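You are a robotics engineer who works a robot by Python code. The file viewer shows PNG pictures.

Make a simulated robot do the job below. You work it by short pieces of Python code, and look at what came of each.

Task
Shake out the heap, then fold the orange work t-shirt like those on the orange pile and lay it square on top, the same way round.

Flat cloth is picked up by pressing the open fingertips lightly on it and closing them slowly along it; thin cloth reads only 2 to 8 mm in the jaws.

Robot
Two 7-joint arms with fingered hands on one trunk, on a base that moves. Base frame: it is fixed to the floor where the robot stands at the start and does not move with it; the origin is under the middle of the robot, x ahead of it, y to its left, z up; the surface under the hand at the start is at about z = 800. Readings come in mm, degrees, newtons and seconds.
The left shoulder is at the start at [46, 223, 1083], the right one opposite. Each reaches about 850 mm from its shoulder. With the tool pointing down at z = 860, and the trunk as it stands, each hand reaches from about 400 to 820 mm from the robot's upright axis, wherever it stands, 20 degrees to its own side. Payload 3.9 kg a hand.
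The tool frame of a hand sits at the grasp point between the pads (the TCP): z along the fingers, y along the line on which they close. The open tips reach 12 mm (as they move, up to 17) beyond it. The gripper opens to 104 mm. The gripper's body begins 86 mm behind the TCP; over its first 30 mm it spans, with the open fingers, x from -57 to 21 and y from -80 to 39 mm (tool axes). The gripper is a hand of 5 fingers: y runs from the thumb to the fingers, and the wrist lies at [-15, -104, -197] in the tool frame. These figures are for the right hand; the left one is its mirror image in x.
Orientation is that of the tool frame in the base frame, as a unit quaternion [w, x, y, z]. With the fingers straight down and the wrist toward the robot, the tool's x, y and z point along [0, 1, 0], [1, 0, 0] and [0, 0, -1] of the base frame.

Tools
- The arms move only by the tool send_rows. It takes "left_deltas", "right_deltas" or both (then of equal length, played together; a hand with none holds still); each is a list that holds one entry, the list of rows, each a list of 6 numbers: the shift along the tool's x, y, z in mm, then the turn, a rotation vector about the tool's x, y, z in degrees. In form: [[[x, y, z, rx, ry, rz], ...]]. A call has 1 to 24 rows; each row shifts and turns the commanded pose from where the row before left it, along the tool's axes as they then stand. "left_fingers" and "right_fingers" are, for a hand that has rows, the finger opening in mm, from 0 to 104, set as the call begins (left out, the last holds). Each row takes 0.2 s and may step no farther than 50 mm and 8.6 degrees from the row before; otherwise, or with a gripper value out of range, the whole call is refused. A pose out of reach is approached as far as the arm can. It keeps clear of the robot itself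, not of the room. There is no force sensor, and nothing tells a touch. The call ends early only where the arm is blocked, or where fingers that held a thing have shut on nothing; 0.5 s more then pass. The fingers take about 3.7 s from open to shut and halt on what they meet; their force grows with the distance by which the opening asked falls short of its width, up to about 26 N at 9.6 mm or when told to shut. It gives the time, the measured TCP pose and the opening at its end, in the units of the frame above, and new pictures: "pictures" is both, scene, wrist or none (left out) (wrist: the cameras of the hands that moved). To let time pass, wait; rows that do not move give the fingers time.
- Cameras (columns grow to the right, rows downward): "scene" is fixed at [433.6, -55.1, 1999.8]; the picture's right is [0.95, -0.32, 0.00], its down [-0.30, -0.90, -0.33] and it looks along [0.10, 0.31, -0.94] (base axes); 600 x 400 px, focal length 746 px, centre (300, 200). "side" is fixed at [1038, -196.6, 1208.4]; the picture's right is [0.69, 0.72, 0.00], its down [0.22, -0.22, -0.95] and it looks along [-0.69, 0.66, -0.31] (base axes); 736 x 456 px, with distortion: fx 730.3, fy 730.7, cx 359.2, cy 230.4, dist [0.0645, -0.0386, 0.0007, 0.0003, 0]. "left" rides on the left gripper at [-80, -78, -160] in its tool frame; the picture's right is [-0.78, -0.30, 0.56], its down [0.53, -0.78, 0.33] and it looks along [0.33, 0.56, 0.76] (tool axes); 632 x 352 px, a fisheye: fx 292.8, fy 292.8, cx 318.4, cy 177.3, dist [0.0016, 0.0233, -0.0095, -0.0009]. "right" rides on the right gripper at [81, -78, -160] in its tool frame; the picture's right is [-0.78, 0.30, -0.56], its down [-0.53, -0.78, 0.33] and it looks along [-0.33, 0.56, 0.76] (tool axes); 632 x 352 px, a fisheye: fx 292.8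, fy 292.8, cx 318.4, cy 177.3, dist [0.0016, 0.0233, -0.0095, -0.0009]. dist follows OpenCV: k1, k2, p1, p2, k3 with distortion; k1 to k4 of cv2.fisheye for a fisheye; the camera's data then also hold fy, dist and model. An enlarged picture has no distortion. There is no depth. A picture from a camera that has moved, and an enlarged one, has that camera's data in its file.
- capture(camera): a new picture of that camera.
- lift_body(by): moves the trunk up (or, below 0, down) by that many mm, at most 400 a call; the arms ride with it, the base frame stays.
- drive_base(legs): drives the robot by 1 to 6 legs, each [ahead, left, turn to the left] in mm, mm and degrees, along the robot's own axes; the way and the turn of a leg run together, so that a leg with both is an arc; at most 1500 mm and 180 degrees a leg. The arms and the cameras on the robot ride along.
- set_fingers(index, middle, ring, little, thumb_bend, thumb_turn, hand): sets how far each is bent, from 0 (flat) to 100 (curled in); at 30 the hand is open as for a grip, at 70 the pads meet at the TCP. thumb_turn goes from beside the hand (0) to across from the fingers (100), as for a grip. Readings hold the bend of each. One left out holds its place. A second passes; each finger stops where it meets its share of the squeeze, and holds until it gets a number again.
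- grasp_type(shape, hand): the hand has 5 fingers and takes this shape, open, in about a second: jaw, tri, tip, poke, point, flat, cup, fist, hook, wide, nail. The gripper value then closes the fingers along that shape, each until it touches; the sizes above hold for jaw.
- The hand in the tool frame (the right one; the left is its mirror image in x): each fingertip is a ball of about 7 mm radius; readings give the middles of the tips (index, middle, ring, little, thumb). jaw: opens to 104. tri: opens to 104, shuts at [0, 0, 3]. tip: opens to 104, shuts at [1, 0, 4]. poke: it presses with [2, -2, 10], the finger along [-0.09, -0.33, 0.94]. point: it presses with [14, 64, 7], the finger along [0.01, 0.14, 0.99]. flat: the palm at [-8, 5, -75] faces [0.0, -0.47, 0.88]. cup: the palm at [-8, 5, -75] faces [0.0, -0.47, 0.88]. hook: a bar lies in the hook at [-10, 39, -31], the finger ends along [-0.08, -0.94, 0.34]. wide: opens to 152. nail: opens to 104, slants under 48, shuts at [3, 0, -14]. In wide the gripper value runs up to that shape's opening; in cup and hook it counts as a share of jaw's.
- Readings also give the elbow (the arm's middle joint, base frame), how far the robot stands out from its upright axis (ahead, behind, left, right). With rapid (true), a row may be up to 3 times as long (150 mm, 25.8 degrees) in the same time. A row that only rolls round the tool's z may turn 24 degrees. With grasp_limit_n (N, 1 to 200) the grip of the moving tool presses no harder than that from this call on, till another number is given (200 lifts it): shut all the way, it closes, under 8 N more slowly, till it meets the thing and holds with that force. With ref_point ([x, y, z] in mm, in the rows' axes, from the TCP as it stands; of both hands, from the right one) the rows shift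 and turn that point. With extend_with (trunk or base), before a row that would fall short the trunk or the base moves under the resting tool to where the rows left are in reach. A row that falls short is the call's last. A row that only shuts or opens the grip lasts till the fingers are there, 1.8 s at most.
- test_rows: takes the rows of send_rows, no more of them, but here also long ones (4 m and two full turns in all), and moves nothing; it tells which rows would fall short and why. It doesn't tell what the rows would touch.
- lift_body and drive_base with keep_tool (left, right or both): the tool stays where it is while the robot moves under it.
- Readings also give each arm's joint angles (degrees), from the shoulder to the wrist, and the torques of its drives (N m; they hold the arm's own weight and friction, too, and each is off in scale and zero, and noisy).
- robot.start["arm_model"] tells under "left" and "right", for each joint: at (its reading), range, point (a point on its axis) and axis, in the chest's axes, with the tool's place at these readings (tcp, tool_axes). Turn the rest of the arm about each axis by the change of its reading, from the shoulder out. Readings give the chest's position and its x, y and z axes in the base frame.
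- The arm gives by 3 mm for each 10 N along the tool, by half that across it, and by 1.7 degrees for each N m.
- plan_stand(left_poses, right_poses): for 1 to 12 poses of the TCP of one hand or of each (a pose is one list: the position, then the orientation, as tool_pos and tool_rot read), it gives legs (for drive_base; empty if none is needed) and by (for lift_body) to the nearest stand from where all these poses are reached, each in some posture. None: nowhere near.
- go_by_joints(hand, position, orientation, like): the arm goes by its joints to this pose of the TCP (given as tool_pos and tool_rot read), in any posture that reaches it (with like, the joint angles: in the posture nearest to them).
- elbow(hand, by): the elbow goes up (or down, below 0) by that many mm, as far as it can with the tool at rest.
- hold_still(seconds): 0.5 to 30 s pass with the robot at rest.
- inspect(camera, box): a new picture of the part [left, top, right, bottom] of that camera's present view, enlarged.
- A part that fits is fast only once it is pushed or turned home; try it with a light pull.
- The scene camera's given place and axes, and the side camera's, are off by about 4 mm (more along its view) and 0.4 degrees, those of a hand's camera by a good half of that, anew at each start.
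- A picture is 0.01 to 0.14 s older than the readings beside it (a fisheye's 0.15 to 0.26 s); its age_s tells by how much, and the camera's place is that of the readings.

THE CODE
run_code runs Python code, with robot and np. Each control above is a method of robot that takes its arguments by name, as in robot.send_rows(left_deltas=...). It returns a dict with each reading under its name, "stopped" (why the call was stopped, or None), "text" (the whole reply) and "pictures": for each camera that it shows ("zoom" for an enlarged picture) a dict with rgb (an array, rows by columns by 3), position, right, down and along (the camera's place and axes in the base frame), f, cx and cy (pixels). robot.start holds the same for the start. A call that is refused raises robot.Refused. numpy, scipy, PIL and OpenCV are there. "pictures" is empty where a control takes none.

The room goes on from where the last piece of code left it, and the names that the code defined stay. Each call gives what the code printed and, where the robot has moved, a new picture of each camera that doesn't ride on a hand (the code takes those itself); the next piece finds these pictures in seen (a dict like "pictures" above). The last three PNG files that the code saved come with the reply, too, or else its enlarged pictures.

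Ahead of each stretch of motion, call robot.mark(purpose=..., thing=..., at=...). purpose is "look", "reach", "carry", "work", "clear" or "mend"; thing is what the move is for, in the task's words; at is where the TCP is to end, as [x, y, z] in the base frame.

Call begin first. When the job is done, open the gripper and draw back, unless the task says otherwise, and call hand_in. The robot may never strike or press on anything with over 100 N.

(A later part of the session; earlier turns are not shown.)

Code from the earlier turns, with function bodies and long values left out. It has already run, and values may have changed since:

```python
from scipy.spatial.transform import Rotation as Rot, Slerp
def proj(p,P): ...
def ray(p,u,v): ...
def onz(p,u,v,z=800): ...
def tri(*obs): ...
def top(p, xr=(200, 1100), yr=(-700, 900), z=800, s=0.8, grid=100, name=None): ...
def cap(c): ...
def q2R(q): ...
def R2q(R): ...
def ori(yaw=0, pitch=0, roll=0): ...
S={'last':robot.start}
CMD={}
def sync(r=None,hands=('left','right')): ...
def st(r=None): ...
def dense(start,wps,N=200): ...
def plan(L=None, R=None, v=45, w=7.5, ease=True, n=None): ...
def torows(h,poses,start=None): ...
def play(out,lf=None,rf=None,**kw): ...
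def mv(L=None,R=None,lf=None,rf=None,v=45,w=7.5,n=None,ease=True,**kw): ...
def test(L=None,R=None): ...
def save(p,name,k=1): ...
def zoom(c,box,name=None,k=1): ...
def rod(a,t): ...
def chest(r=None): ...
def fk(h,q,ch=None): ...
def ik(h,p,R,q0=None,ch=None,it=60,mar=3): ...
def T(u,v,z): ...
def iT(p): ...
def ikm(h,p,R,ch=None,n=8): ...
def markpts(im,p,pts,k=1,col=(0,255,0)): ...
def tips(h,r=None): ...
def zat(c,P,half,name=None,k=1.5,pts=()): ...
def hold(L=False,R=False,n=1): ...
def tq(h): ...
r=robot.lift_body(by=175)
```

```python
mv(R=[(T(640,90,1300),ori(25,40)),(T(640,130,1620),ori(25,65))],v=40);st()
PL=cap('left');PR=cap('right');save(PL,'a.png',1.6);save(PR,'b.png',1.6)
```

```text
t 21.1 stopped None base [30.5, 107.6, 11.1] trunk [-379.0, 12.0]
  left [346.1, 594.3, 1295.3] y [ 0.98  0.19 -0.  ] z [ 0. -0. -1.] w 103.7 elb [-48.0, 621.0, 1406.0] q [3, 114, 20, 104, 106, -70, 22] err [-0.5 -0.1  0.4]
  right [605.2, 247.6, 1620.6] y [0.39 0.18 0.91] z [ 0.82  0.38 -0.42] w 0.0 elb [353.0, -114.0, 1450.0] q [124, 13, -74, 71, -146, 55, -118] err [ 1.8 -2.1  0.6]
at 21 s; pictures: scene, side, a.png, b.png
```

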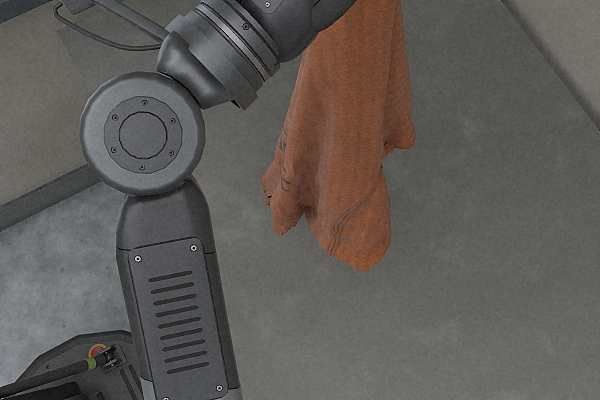

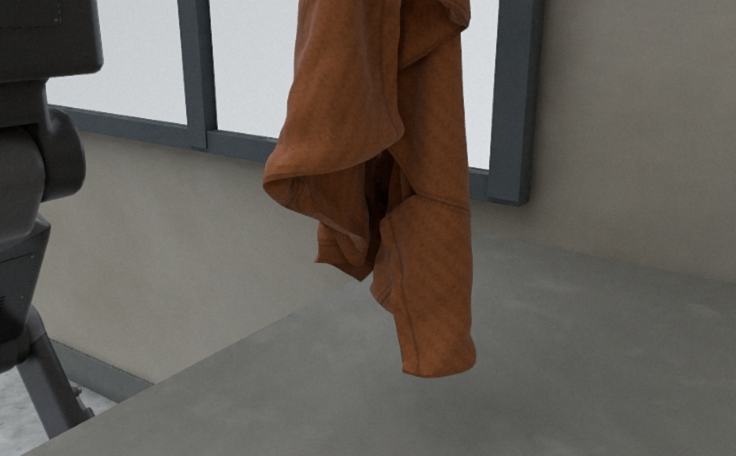

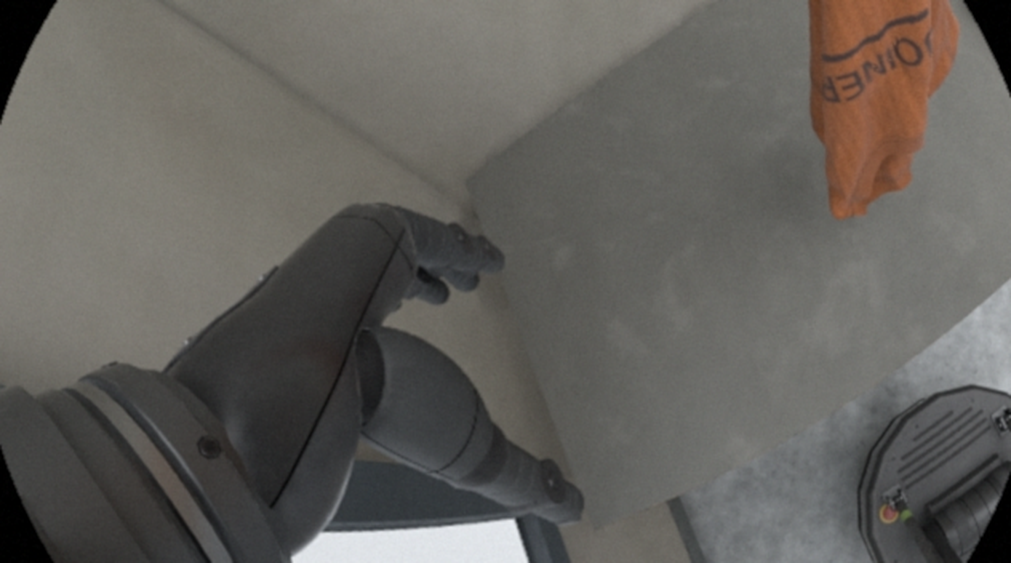

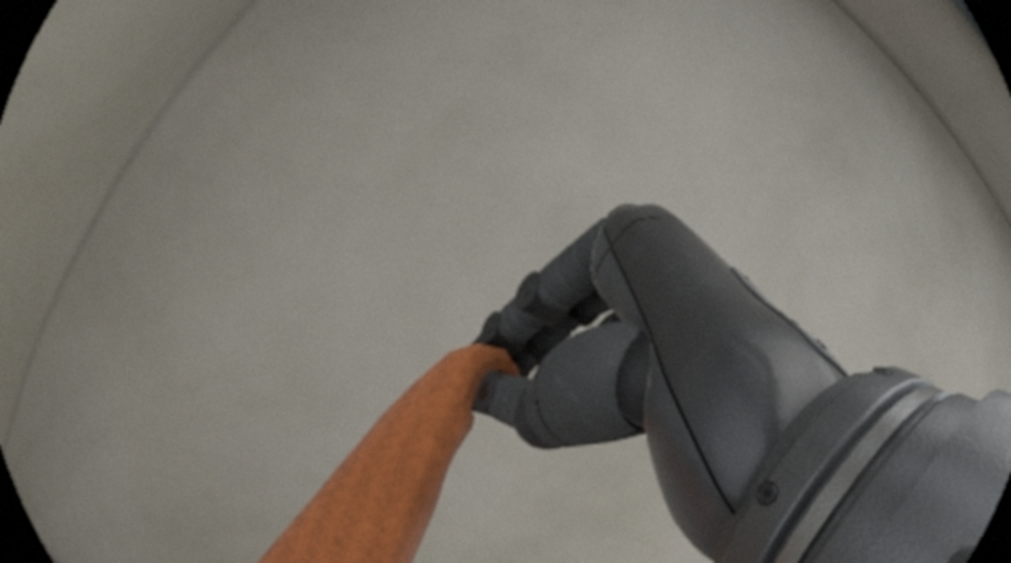

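```python
st()
Za=zoom('side',[340,0,500,110],'a.png',1.5)
Zb=zoom('scene',[340,70,450,190],'b.png',1.8)
Zc=zoom('side',[240,0,500,390],'c.png',1.6)
```

```text
t 21.1 stopped None base [30.5, 107.6, 11.1] trunk [-379.0, 12.0]
  left [346.1, 594.3, 1295.3] y [ 0.98  0.19 -0.  ] z [ 0. -0. -1.] w 103.7 elb [-48.0, 621.0, 1406.0] q [3, 114, 20, 104, 106, -70, 22] err [-0.5 -0.1  0.4]
  right [605.2, 247.6, 1620.6] y [0.39 0.18 0.91] z [ 0.82  0.38 -0.42] w 0.0 elb [353.0, -114.0, 1450.0] q [124, 13, -74, 71, -146, 55, -118] err [ 1.8 -2.1  0.6]
at 24 s; pictures: a.png, b.png, c.png
```

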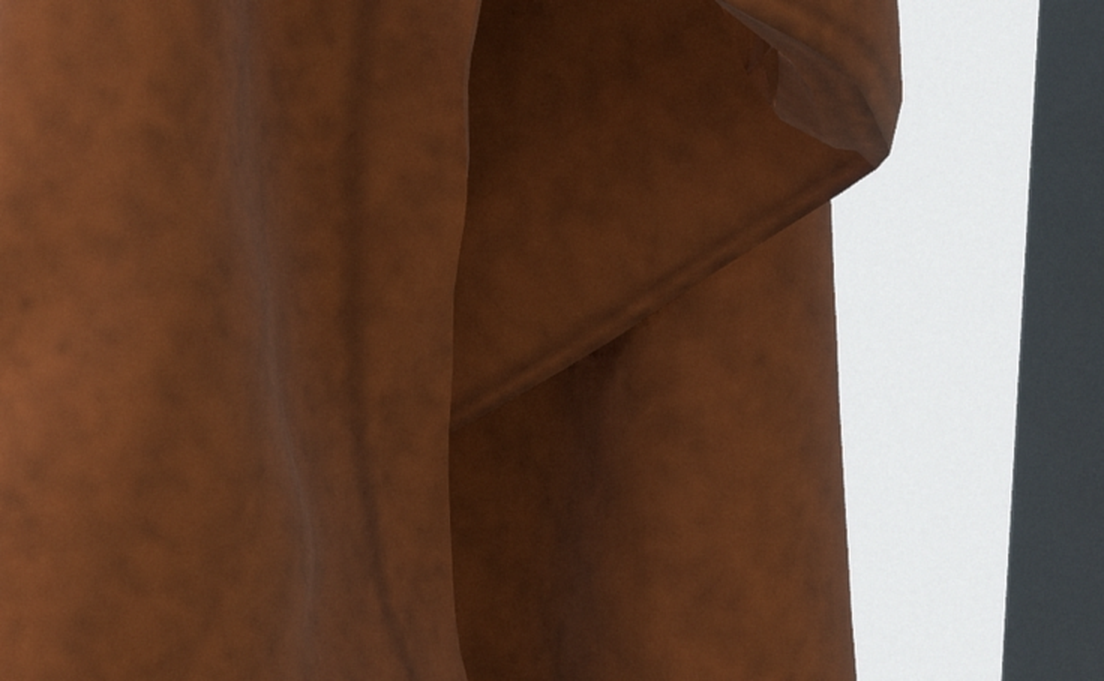

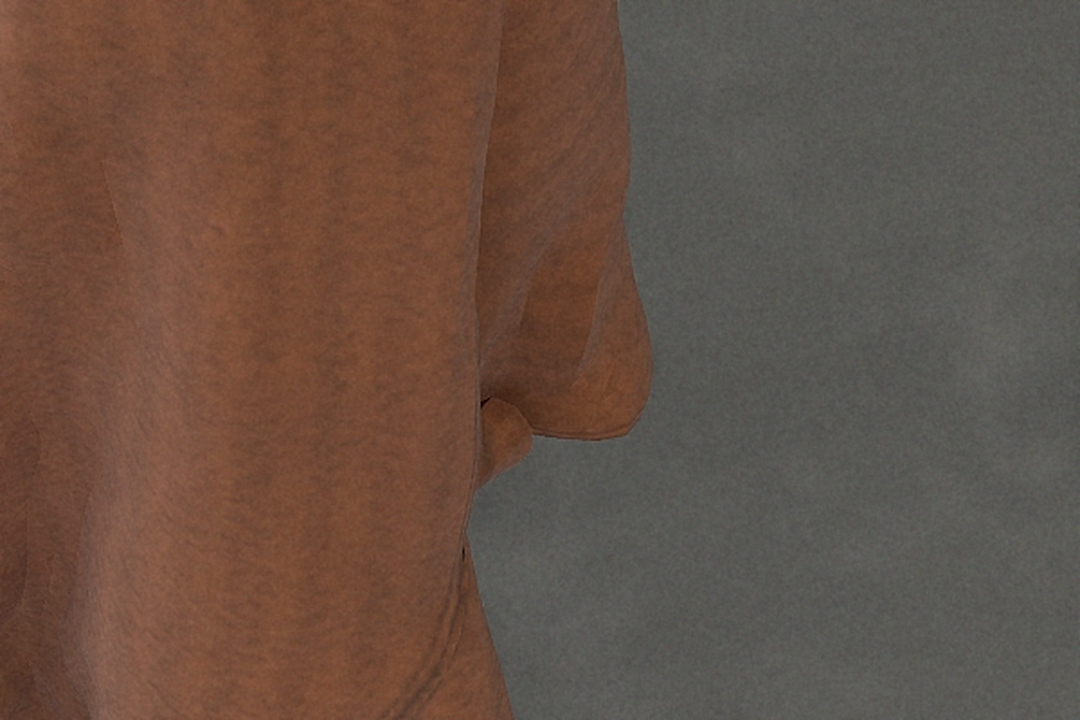

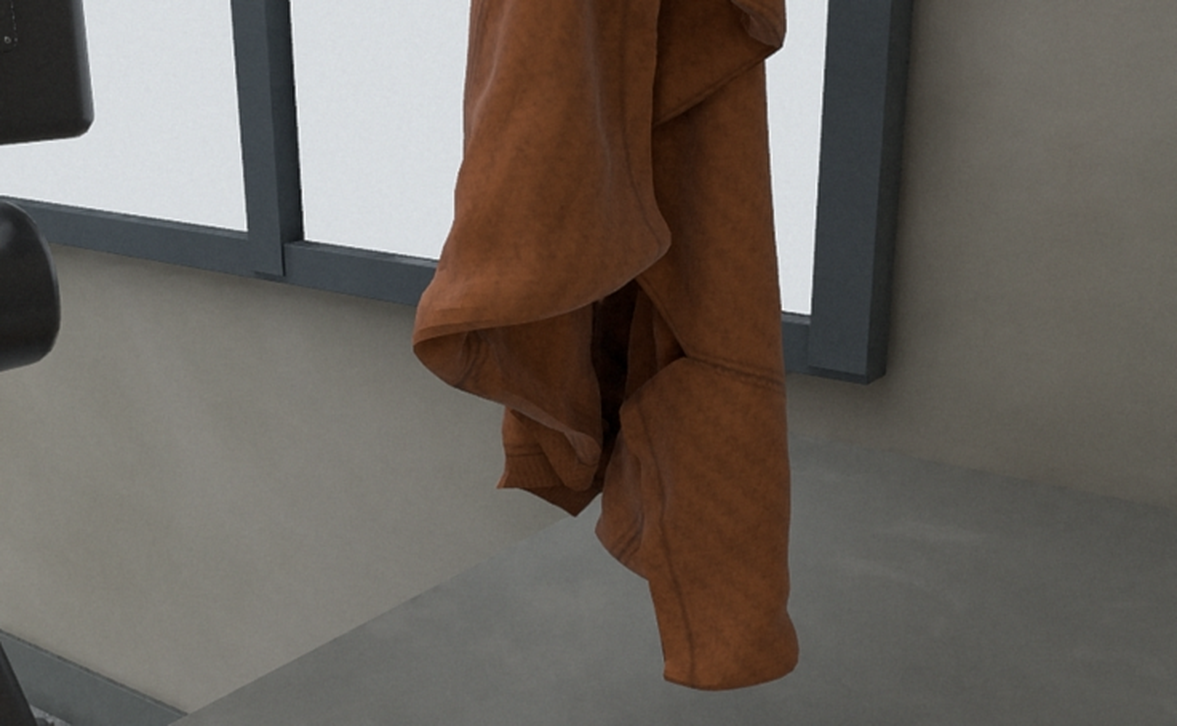

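```python
print('B',tri((Za,882/1.5,163/1.5),(Zb,628/1.8,433/1.8)))
print('seam',tri((Za,640/1.5,322/1.5),(Zb,535/1.8,433/1.8)))
for a in [(Za,450/1.5,428/1.5),(Za,775/1.5,105/1.5)]:
    print(onz(*a,1150),onz(*a,1180))
test(R=[(T(600,40,1620),ori(85,55))])
for yaw,p,ro in [(11,0,-45),(0,20,-45),(-30,30,-30),(-20,10,-60)]:
    q,e=ik('left',T(600,150,1170),ori(yaw,p,ro));print(yaw,p,ro,q.round(),round(e),fk('left',q)[2][3].round())
```

```text
B (array([ 680.6,  252.8, 1179. ]), [9.7, 9.7])
seam (array([ 656.6,  255. , 1164.1]), [2.9, 2.9])
[ 639.41710465  234.93700687 1150.        ] [ 844.16859199   13.25703759 1180.        ]
[ -88.2560895  1198.58151292 1150.        ] [ 490.30012086  481.87868094 1180.        ]
every row is in reach
right fingertips at the last pose, as now bent (base frame): [[577.0, 159.0, 1623.0], [594.0, 158.0, 1622.0], [610.0, 149.0, 1621.0], [624.0, 138.0, 1629.0], [582.0, 149.0, 1611.0]]
11 0 -45 [-57. 144.  49. 100.  93. -14.  83.] 0 [ 195.  550. 1404.]
0 20 -45 [-54. 144.  39. 108. 161.  17.   9.] 14 [ 189.  551. 1411.]
-30 30 -30 [-63. 139.  54.  99. 161.  -3. -23.] 9 [ 190.  572. 1372.]
-20 10 -60 [-63. 140.  55.  92. 161. -21.   5.] 47 [ 194.  567. 1374.]
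at 24 s; pictures: scene, side
```

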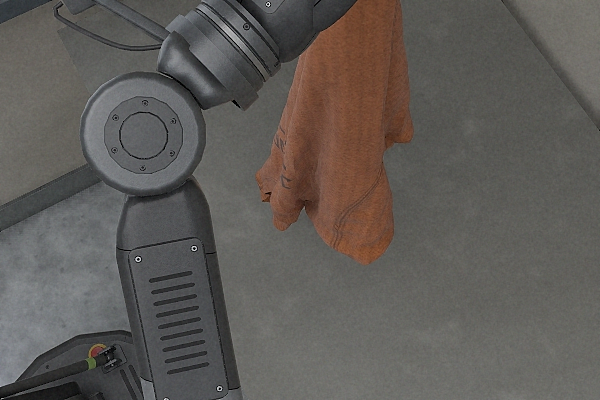

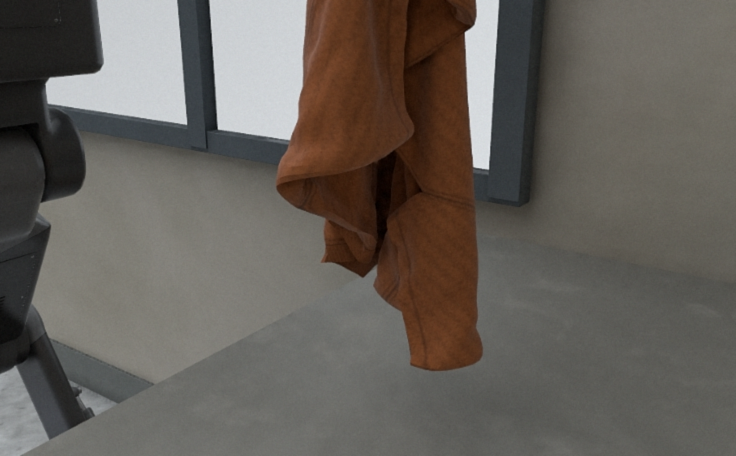

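```python
def rz(a): return Rot.from_euler('z',a,degrees=True)
for yaw,p,ro in [(11,0,-60),(11,0,-80),(-10,0,-70)]:
    for pos in (T(600,290,1150),T(600,100,1110)):
        q,e=ik('left',pos,ori(yaw,p,ro),q0=[30,30,-10,90,0,0,0]);print(yaw,p,ro,q.round(),round(e),iT(fk('left',q)[2][3]).round())
test(L=[(T(600,290,1150),ori(5,0,-65)),(T(600,100,1110),None),(T(600,250,1400),ori(5,30,-30))],R=[(T(600,20,1620),ori(100,55)),(T(600,20,1545),None),(T(600,-150,1400),ori(40,40))])
```

```text
11 0 -60 [ 40.  38. -13.  94.  81. -66.  40.] 0 [ 242.  523. 1079.]
11 0 -60 [ 35.   4. -11.  98.  44. -72.  45.] 0 [ 264.  340. 1009.]
11 0 -80 [ 34.  43. -18.  90. 106. -48.  32.] 0 [ 213.  542. 1074.]
11 0 -80 [ 30.  10. -15.  95.  65. -50.  45.] 0 [236. 377. 994.]
-10 0 -70 [ 56.  43. -37.  68. 122. -69.  10.] 0 [ 276.  536. 1140.]
-10 0 -70 [ 49.  20. -32.  76.  94. -59.  24.] 0 [ 304.  426. 1071.]
left hand would fall short: row 1, 2, 3 (row 1: joint 1, 5 at its end (1 is at the shoulder); short by 29.0 mm and 6.0 degrees; another posture of the arm reaches the last pose; with extend_with the robot looks for a place from which the rows are in reach)
right hand would fall short: row 1, 2, 3 (row 1: the arm is stretched; short by 22.0 mm and 14.0 degrees; another posture of the arm reaches the last pose; with extend_with the robot looks for a place from which the rows are in reach)
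left fingertips at the last pose, as now bent (base frame): [[591.0, 371.0, 1427.0], [591.0, 386.0, 1418.0], [589.0, 402.0, 1413.0], [575.0, 421.0, 1419.0], [492.0, 339.0, 1375.0]]
right fingertips at the last pose, as now bent (base frame): [[619.0, -25.0, 1400.0], [631.0, -38.0, 1399.0], [636.0, -56.0, 1401.0], [640.0, -72.0, 1410.0], [614.0, -38.0, 1391.0]]
at 24 s; pictures: scene, side
```

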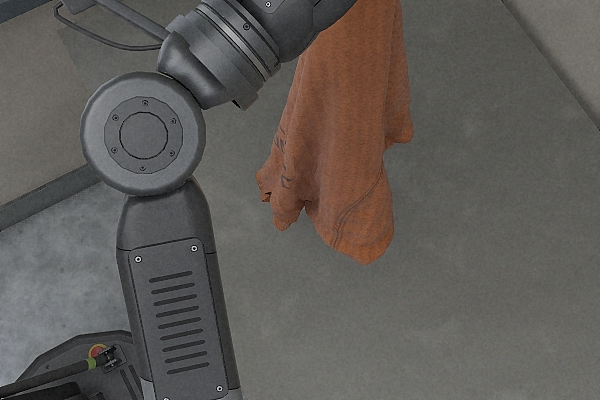

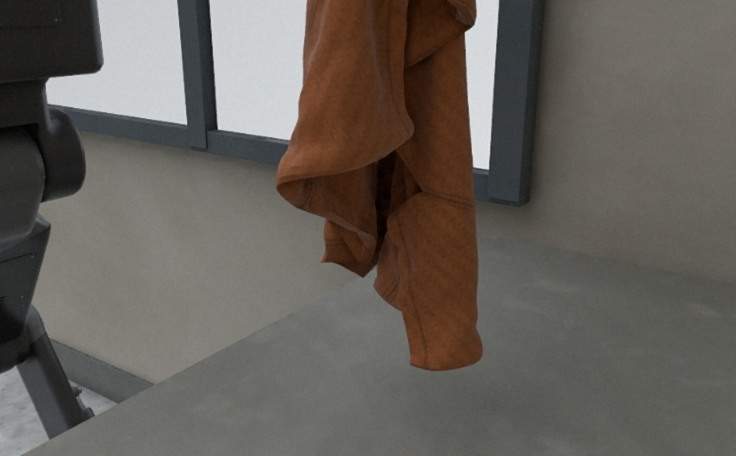

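```python
t=test(R=[(T(570,60,1610),ori(88,55)),(T(570,50,1550),None)])
if t.startswith('every'):
    robot.mark(purpose='work',thing='t-shirt: turn its other hem corner to the left hand',at=T(570,50,1550).round().tolist())
    mv(R=[(T(570,60,1610),ori(88,55)),(T(570,50,1550),None)],v=20,w=6);st()
    robot.mark(purpose='reach',thing='t-shirt: other hem corner',at=T(590,290,1130).round().tolist())
    r=robot.go_by_joints(hand='left',position=T(590,290,1130).tolist(),orientation=R2q(ori(0,0,-65)),like=[42,40,-20,88,95,-64,30]);S['last']=r;sync(hands=('left',));st()
    PL=cap('left');save(PL,'a.png',2)
```

```text
every row is in reach
right fingertips at the last pose, as now bent (base frame): [[545.0, 162.0, 1553.0], [562.0, 163.0, 1552.0], [578.0, 154.0, 1551.0], [593.0, 144.0, 1559.0], [550.0, 153.0, 1541.0]]
t 29.1 stopped None base [30.5, 107.6, 11.1] trunk [-379.0, 12.0]
  left [346.2, 594.5, 1295.2] y [ 0.98  0.19 -0.  ] z [ 0. -0. -1.] w 103.7 elb [-48.0, 621.0, 1406.0] q [3, 114, 20, 103, 106, -70, 22] err [-0.4  0.1  0.3]
  right [551.3, 155.8, 1550.9] y [0.02 0.57 0.82] z [ 0.03  0.82 -0.57] w 0.0 elb [300.0, -203.0, 1491.0] q [142, 26, -132, 58, -142, -58, -75] err [ 1.3 -2.   0.9]
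t 32.4 stopped None base [30.5, 107.6, 11.1] trunk [-379.0, 12.0]
  left [524.2, 397.7, 1130.0] y [ 1.  0. -0.] z [ 0.   -0.91 -0.42] w 103.7 elb [120.0, 610.0, 1151.0] q [53, 53, -44, 84, 120, -51, 18] err [0. 0. 0.]
  right [551.7, 154.9, 1550.9] y [0.02 0.57 0.82] z [ 0.03  0.82 -0.57] w 0.0 elb [300.0, -204.0, 1492.0] q [142, 27, -132, 58, -142, -58, -75] err [ 1.7 -2.9  0.9]
at 32 s; pictures: scene, side, a.png
```

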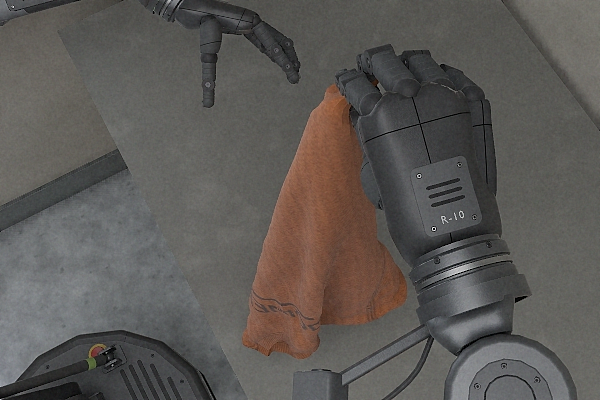

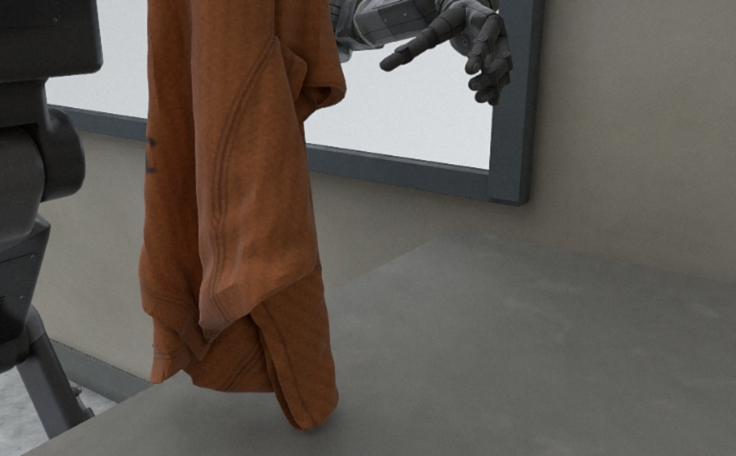

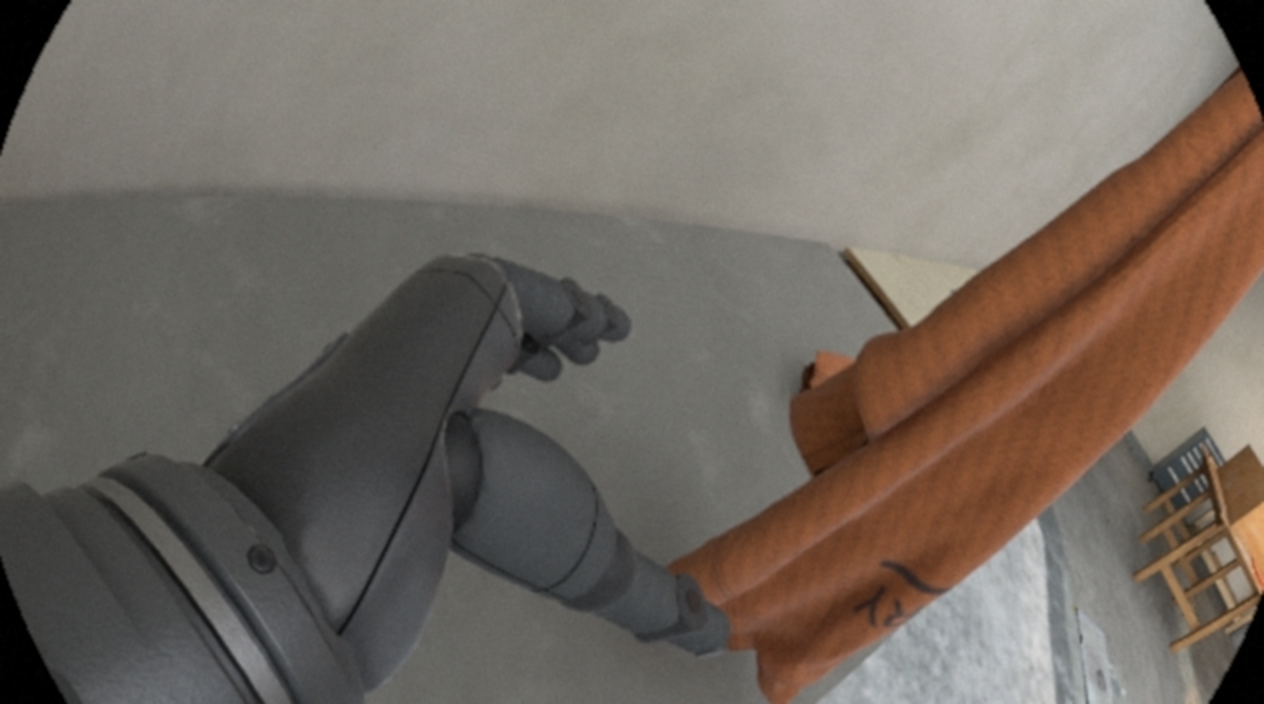

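```python
Za=zoom('side',[270,30,390,150],'a.png',1.5)
Zb=zoom('left',[380,145,480,245],'b.png',1.5)
Zc=zoom('scene',[230,60,420,370],'c.png',1.5)
```

```text
at 32 s; pictures: a.png, b.png, c.png
```

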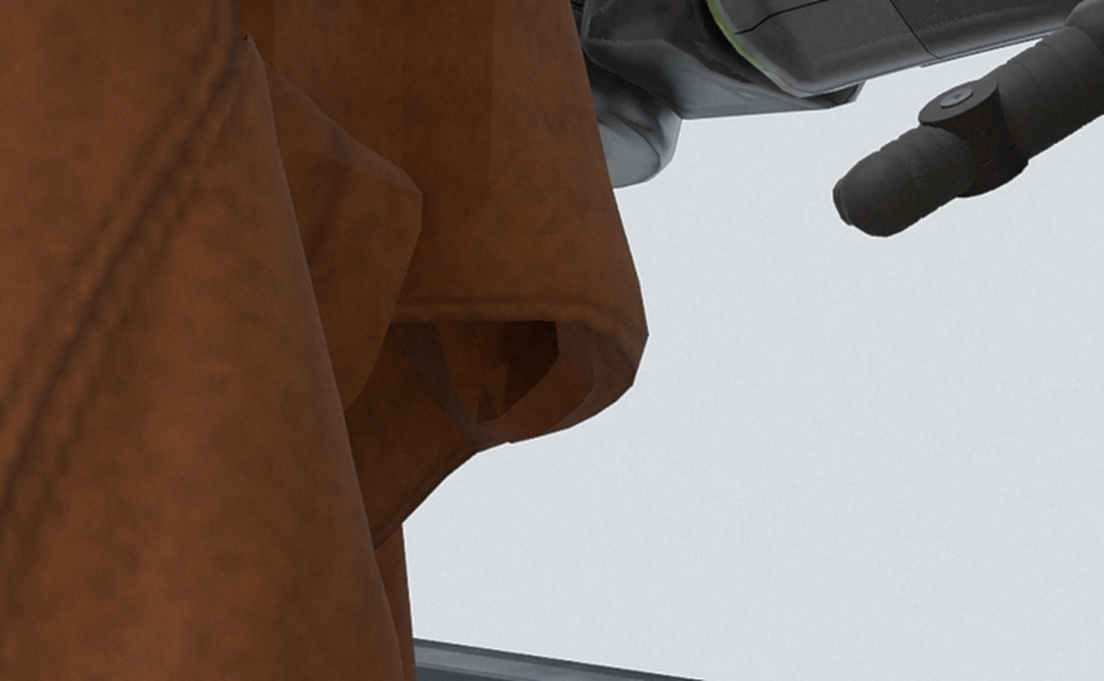

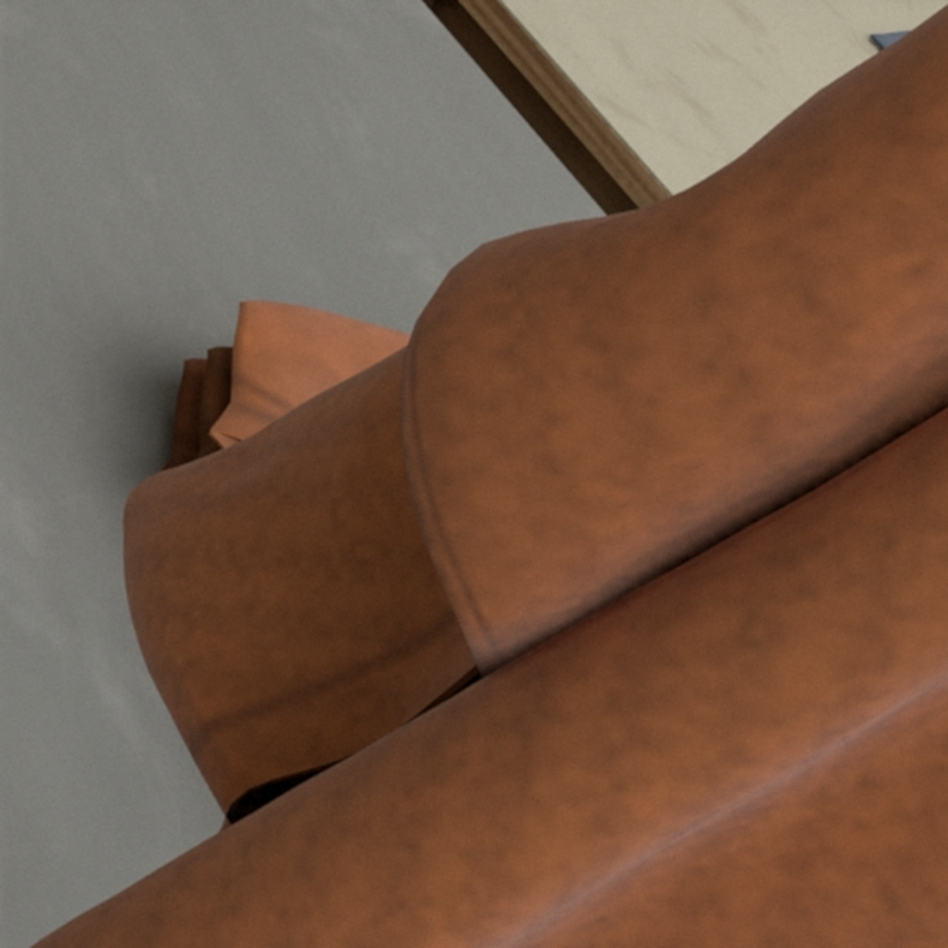

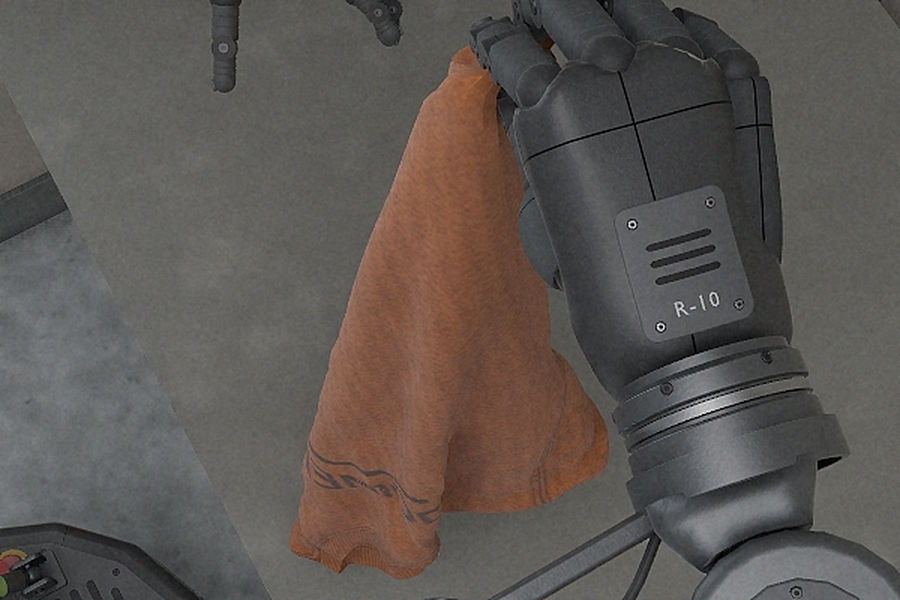

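```python
print(Zb['position'])
sc=np.array([(380,545),(480,450),(510,441),(570,428),(615,402),(635,380),(640,345),(600,315),(550,302),(400,305)])/1.5
scd=np.concatenate([np.linspace(sc[i],sc[i+1],8,endpoint=False) for i in range(len(sc)-1)])
for l in [(487,665),(455,580),(425,500),(408,420),(412,350),(450,275),(480,245),(560,220),(660,205)]:
    res=[tri((Zb,l[0]/1.5,l[1]/1.5),(Za,*s)) for s in scd]
    e=[r[1][0] for r in res];i=int(np.argmin(e));print(l,(scd[i]*1.5).round(),res[i], 'with outer sil',tri((Zb,l[0]/1.5,l[1]/1.5),(Za,640/1.5,360/1.5)))
print('body fold', [tri((Zb,a/1.5,b/1.5),(Za,405/1.5,560/1.5)) for a,b in [(230,825),(330,765),(480,675)]])
```

```text
[ 446.   509.  1272.8]
(487, 665) [392. 533.] (array([ 549.4,  204.7, 1099.3]), [0.1, 0.1]) with outer sil (array([ 536.8,  259.3, 1123.7]), [7.5, 7.5])
(455, 580) [506. 442.] (array([ 555.5,  222.4, 1112. ]), [0.0, 0.0]) with outer sil (array([ 548.5,  251.3, 1123.9]), [4.9, 4.9])
(425, 500) [562. 430.] (array([ 566.8,  223.6, 1115.1]), [0.1, 0.1]) with outer sil (array([ 560.2,  243.3, 1124.2]), [2.2, 2.2])
(408, 420) [609. 405.] (array([ 577.3,  223.8, 1119.7]), [0.0, 0.0]) with outer sil (array([ 572.7,  234.1, 1125.1]), [0.1, 0.1])
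(412, 350) [635. 380.] (array([ 586.4,  220.8, 1124.5]), [0.1, 0.1]) with outer sil (array([ 584.3,  224.2, 1126.7]), [0.6, 0.6])
(450, 275) [592. 415.] (array([ 603.7,  196.4, 1123.8]), [0.0, 0.0]) with outer sil (array([ 597.3,  210.6, 1129.9]), [0.8, 0.8])
(480, 245) [620. 330.] (array([ 599.7,  205.4, 1134.4]), [0.1, 0.1]) with outer sil (array([ 602.5,  203.9, 1131.9]), [2.4, 2.4])
(560, 220) [550. 302.] (array([ 601.9,  190.2, 1139.8]), [0.2, 0.2]) with outer sil (array([ 605.7,  195.5, 1136.1]), [7.5, 7.5])
(660, 205) [419. 305.] (array([ 606.5,  162.7, 1142.3]), [0.5, 0.5]) with outer sil (array([ 605.3,  189.4, 1141.2]), [14.0, 14.0])
body fold [(array([ 530.6,  236.9, 1082.1]), [13.1, 13.1]), (array([ 538.4,  223.9, 1087.4]), [7.4, 7.4]), (array([ 549.9,  204.9, 1096.2]), [1.4, 1.4])]
at 32 s; pictures: none, as the robot has not moved
```

```python
Rg=ori(-30,0,-75);G=np.array([584,202,1142.]);az=Rg.apply([0,0,1])
wp=[(G-az*90,Rg),(G,None)]
t=test(L=wp)
if t.startswith('every'):
    robot.mark(purpose='reach',thing='t-shirt: side seam by the other hem corner',at=G.tolist())
    mv(L=wp,lf=54,v=[30,18]);st()
    zat('left',G,75,'a.png',pts=tips('left'));zat('side',G,70,'b.png',pts=tips('left'))
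```

```text
left hand would fall short: row 1 (row 1: the arm is stretched; short by 27.0 mm and 5.0 degrees; another posture of the arm reaches the last pose; with extend_with the robot looks for a place from which the rows are in reach)
left fingertips at the last pose, as now bent (base frame): [[631.0, 169.0, 1147.0], [634.0, 171.0, 1130.0], [639.0, 178.0, 1115.0], [648.0, 198.0, 1105.0], [531.0, 229.0, 1141.0]]
at 32 s; pictures: scene, side
```

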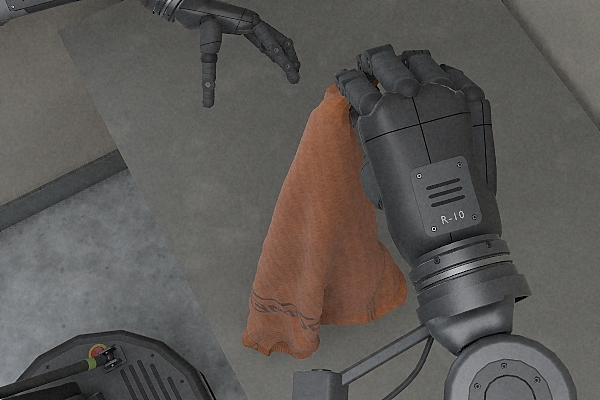

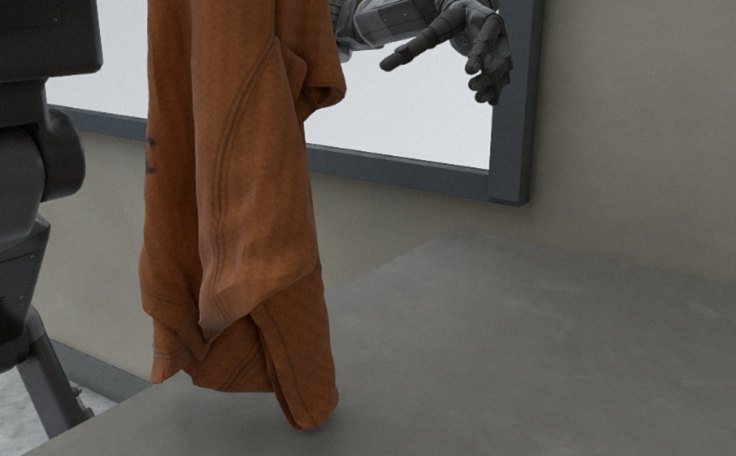

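```python
Rg=ori(-20,0,-75);G=np.array([585,202,1142.]);az=Rg.apply([0,0,1])
wp=[(G-az*70,ori(-16,0,-73)),(G,Rg)]
t=test(L=wp)
if t.startswith('every'):
    robot.mark(purpose='reach',thing='t-shirt: side seam by the other hem corner',at=G.tolist())
    mv(L=wp,lf=54,v=[30,18]);st()
    zat('left',G,75,'a.png',pts=tips('left'));zat('side',G,70,'b.png',pts=tips('left'))
```

```text
every row is in reach
left fingertips at the last pose, as now bent (base frame): [[637.0, 177.0, 1147.0], [639.0, 180.0, 1130.0], [643.0, 188.0, 1115.0], [648.0, 210.0, 1106.0], [528.0, 220.0, 1142.0]]
t 35.6 stopped None base [30.5, 107.6, 11.1] trunk [-379.0, 12.0]
  left [584.4, 200.4, 1142.3] y [ 0.94 -0.35 -0.  ] z [-0.34 -0.91 -0.26] w 52.9 elb [258.0, 480.0, 1136.0] q [63, 20, -49, 59, 122, -61, 10] err [-0.6 -1.6  0.3]
  right [552.0, 153.4, 1550.9] y [0.02 0.57 0.82] z [ 0.03  0.82 -0.57] w 0.0 elb [299.0, -204.0, 1492.0] q [142, 27, -132, 58, -142, -58, -74] err [ 2.  -4.4  0.9]
at 36 s; pictures: scene, side, a.png, b.png
```

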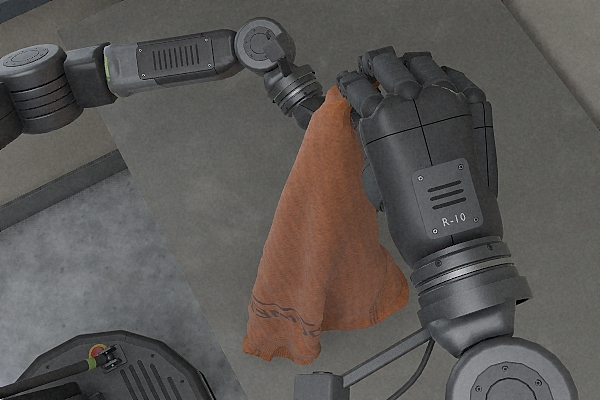

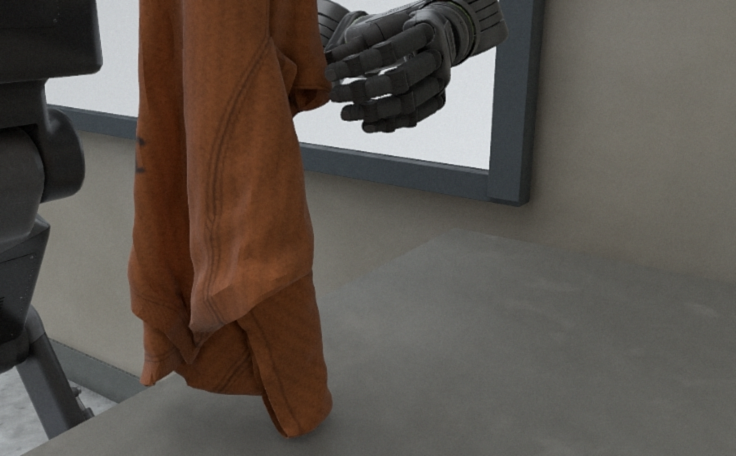

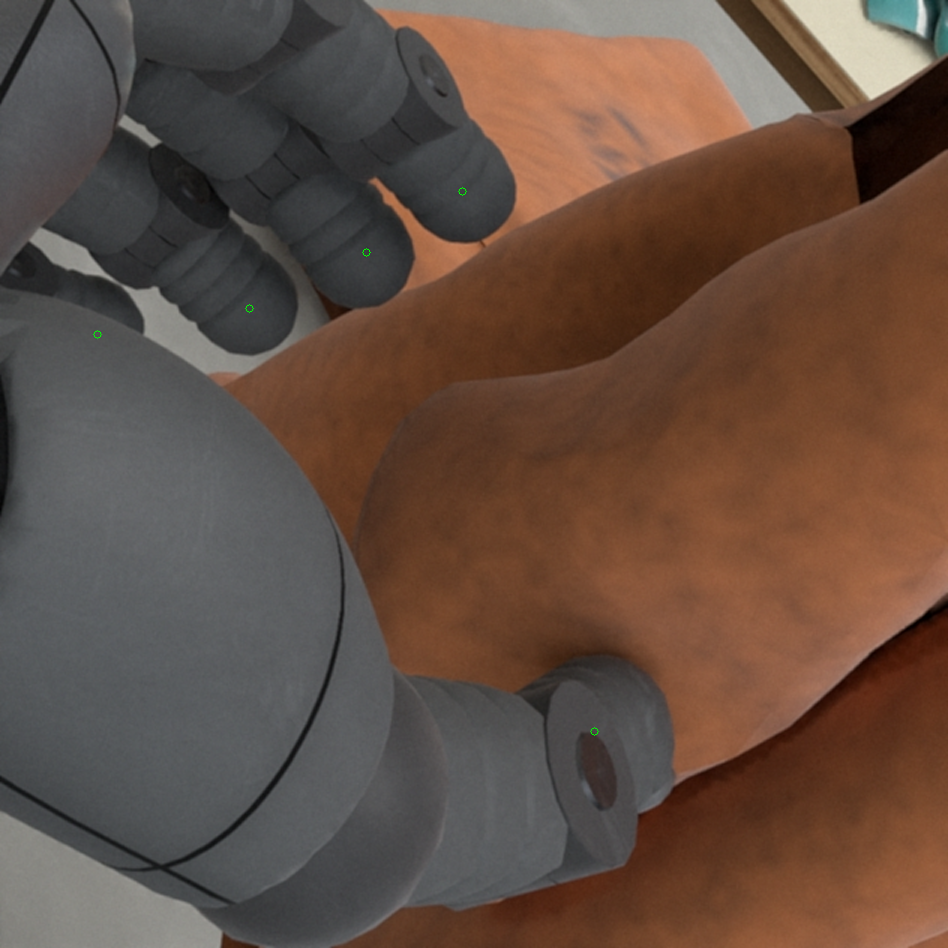

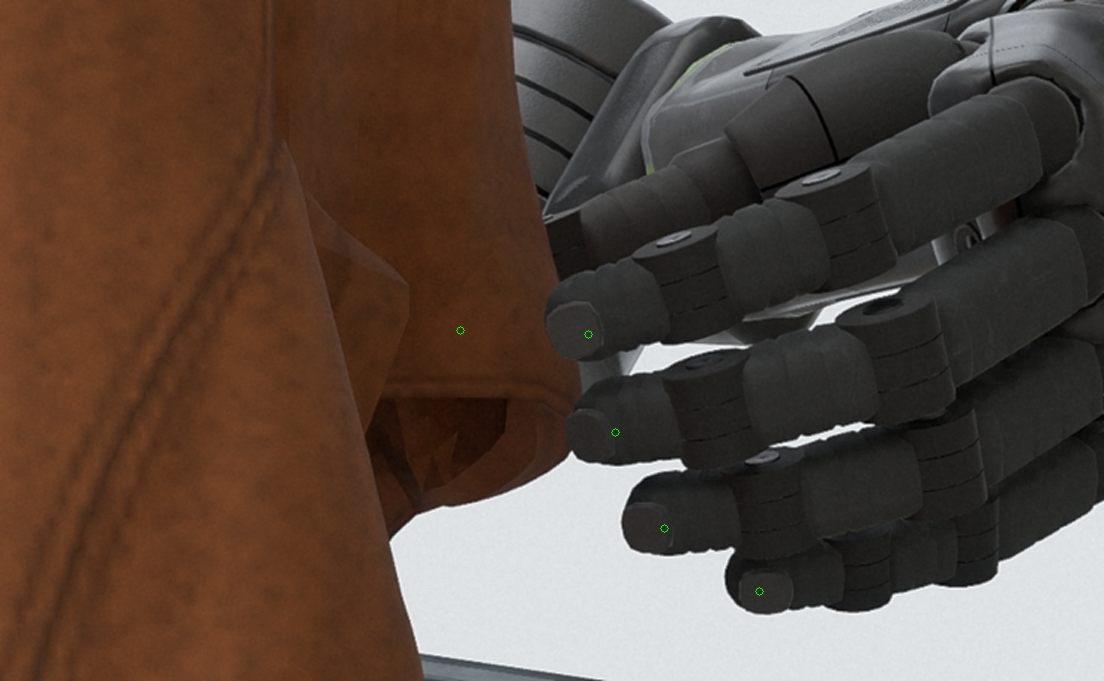

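```python
wp=[([580,190,1140],ori(-34,0,-75))]
t=test(L=wp)
if t.startswith('every'):
    mv(L=wp,n=3);play(hold(L=True,n=2),lf=0);st()
    G=CMD['left'][0]
    zat('left',G,75,'a.png');zat('side',G,70,'b.png')
```

```text
every row is in reach
left fingertips at the last pose, as now bent (base frame): [[604.0, 166.0, 1145.0], [607.0, 169.0, 1128.0], [612.0, 176.0, 1114.0], [622.0, 189.0, 1103.0], [550.0, 206.0, 1139.0]]
t 41.7 stopped None base [30.5, 107.6, 11.1] trunk [-379.0, 12.0]
  left [579.6, 189.2, 1140.2] y [ 0.83 -0.56  0.  ] z [-0.54 -0.8  -0.26] w 0.0 elb [297.0, 424.0, 1171.0] q [71, 9, -48, 34, 125, -82, -4] err [-0.4 -0.8  0.2]
  right [552.1, 153.1, 1550.9] y [0.02 0.57 0.82] z [ 0.03  0.82 -0.57] w 0.0 elb [299.0, -204.0, 1492.0] q [142, 27, -132, 58, -142, -58, -74] err [ 2.1 -4.7  0.9]
at 42 s; pictures: scene, side, a.png, b.png
```

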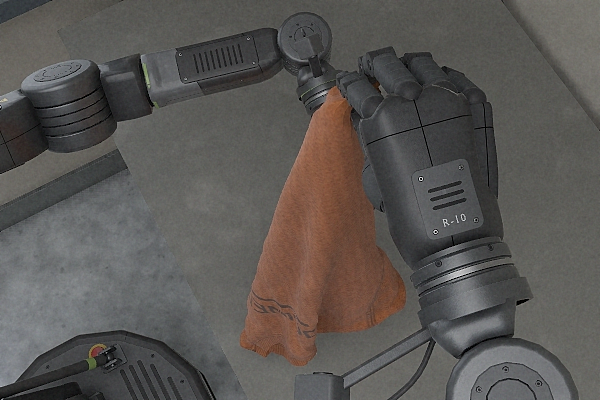

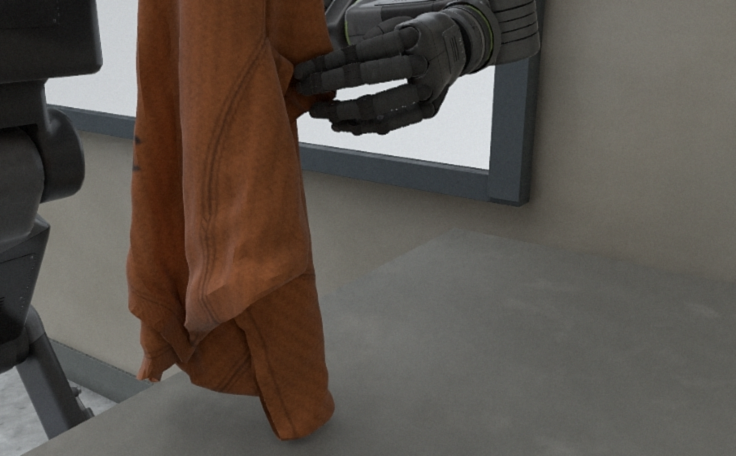

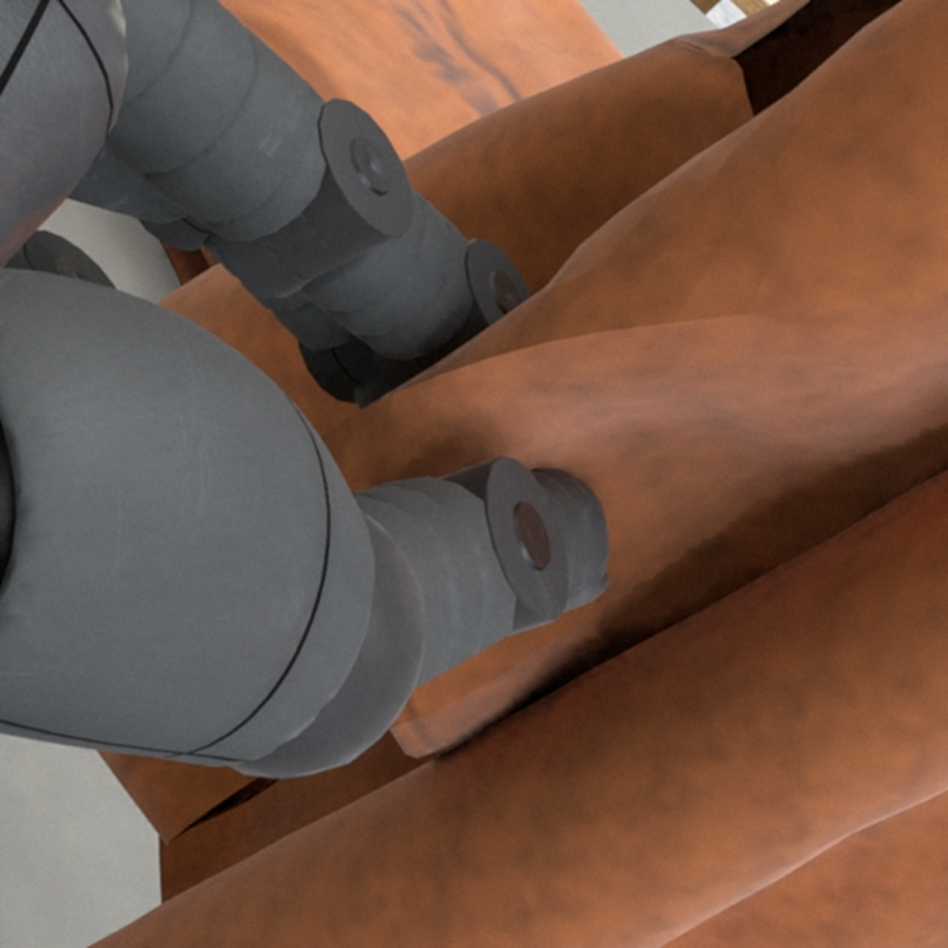

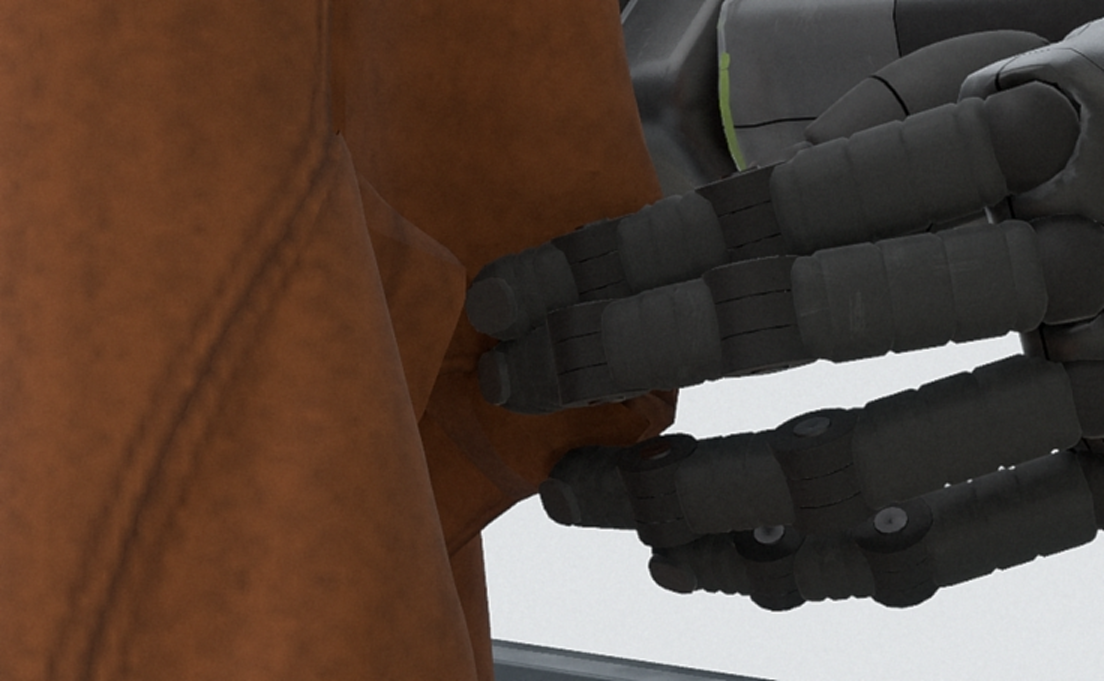

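```python
def arc(c0,c1,d,a0,a1,n,hd=0):
    o=[]
    for i in range(1,n+1):
        f=i/n;c=np.array(c0)+(np.array(c1)-np.array(c0))*f;a=np.radians(a0+(a1-a0)*f)
        e=np.array([0,np.cos(a),-np.sin(a)])*d/2
        o.append((T(*(c+e)),T(*(c-e))))
    return o
def sl(R0,R1,f): return R0*Rot.from_rotvec((R0.inv()*R1).as_rotvec()*f)
c0=(iT(CMD['left'][0])+iT(CMD['right'][0]))/2;print(c0)
A=arc(c0,[600,90,1480],400,86,0,4)
L=[(a[0],sl(CMD['left'][1],ori(-5,35,-25),(i+1)/4)) for i,a in enumerate(A)]
Rr=[(a[1],sl(CMD['right'][1],ori(25,40,10),(i+1)/4)) for i,a in enumerate(A)]
t=test(L=L,R=Rr)
if t.startswith('every'):
    robot.mark(purpose='work',thing='t-shirt: spread and shake out',at=L[-1][0].round().tolist())
    mv(L=L,R=Rr,v=35,w=6);st()
    save(cap('left'),'a.png',1.6);save(cap('right'),'b.png',1.6)
```

```text
[ 587.8   62.9 1345. ]
right hand would fall short: row 3, 4 (row 3: joint 3, 5 at its end (1 is at the shoulder); short by 34.0 mm and 13.0 degrees; another posture of the arm reaches the last pose; with extend_with the robot looks for a place from which the rows are in reach)
left fingertips at the last pose, as now bent (base frame): [[538.0, 392.0, 1481.0], [538.0, 403.0, 1475.0], [535.0, 423.0, 1467.0], [530.0, 442.0, 1472.0], [526.0, 394.0, 1472.0]]
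right fingertips at the last pose, as now bent (base frame): [[614.0, 13.0, 1482.0], [622.0, -1.0, 1478.0], [622.0, -20.0, 1476.0], [623.0, -38.0, 1483.0], [605.0, 4.0, 1472.0]]
at 42 s; pictures: scene, side
```

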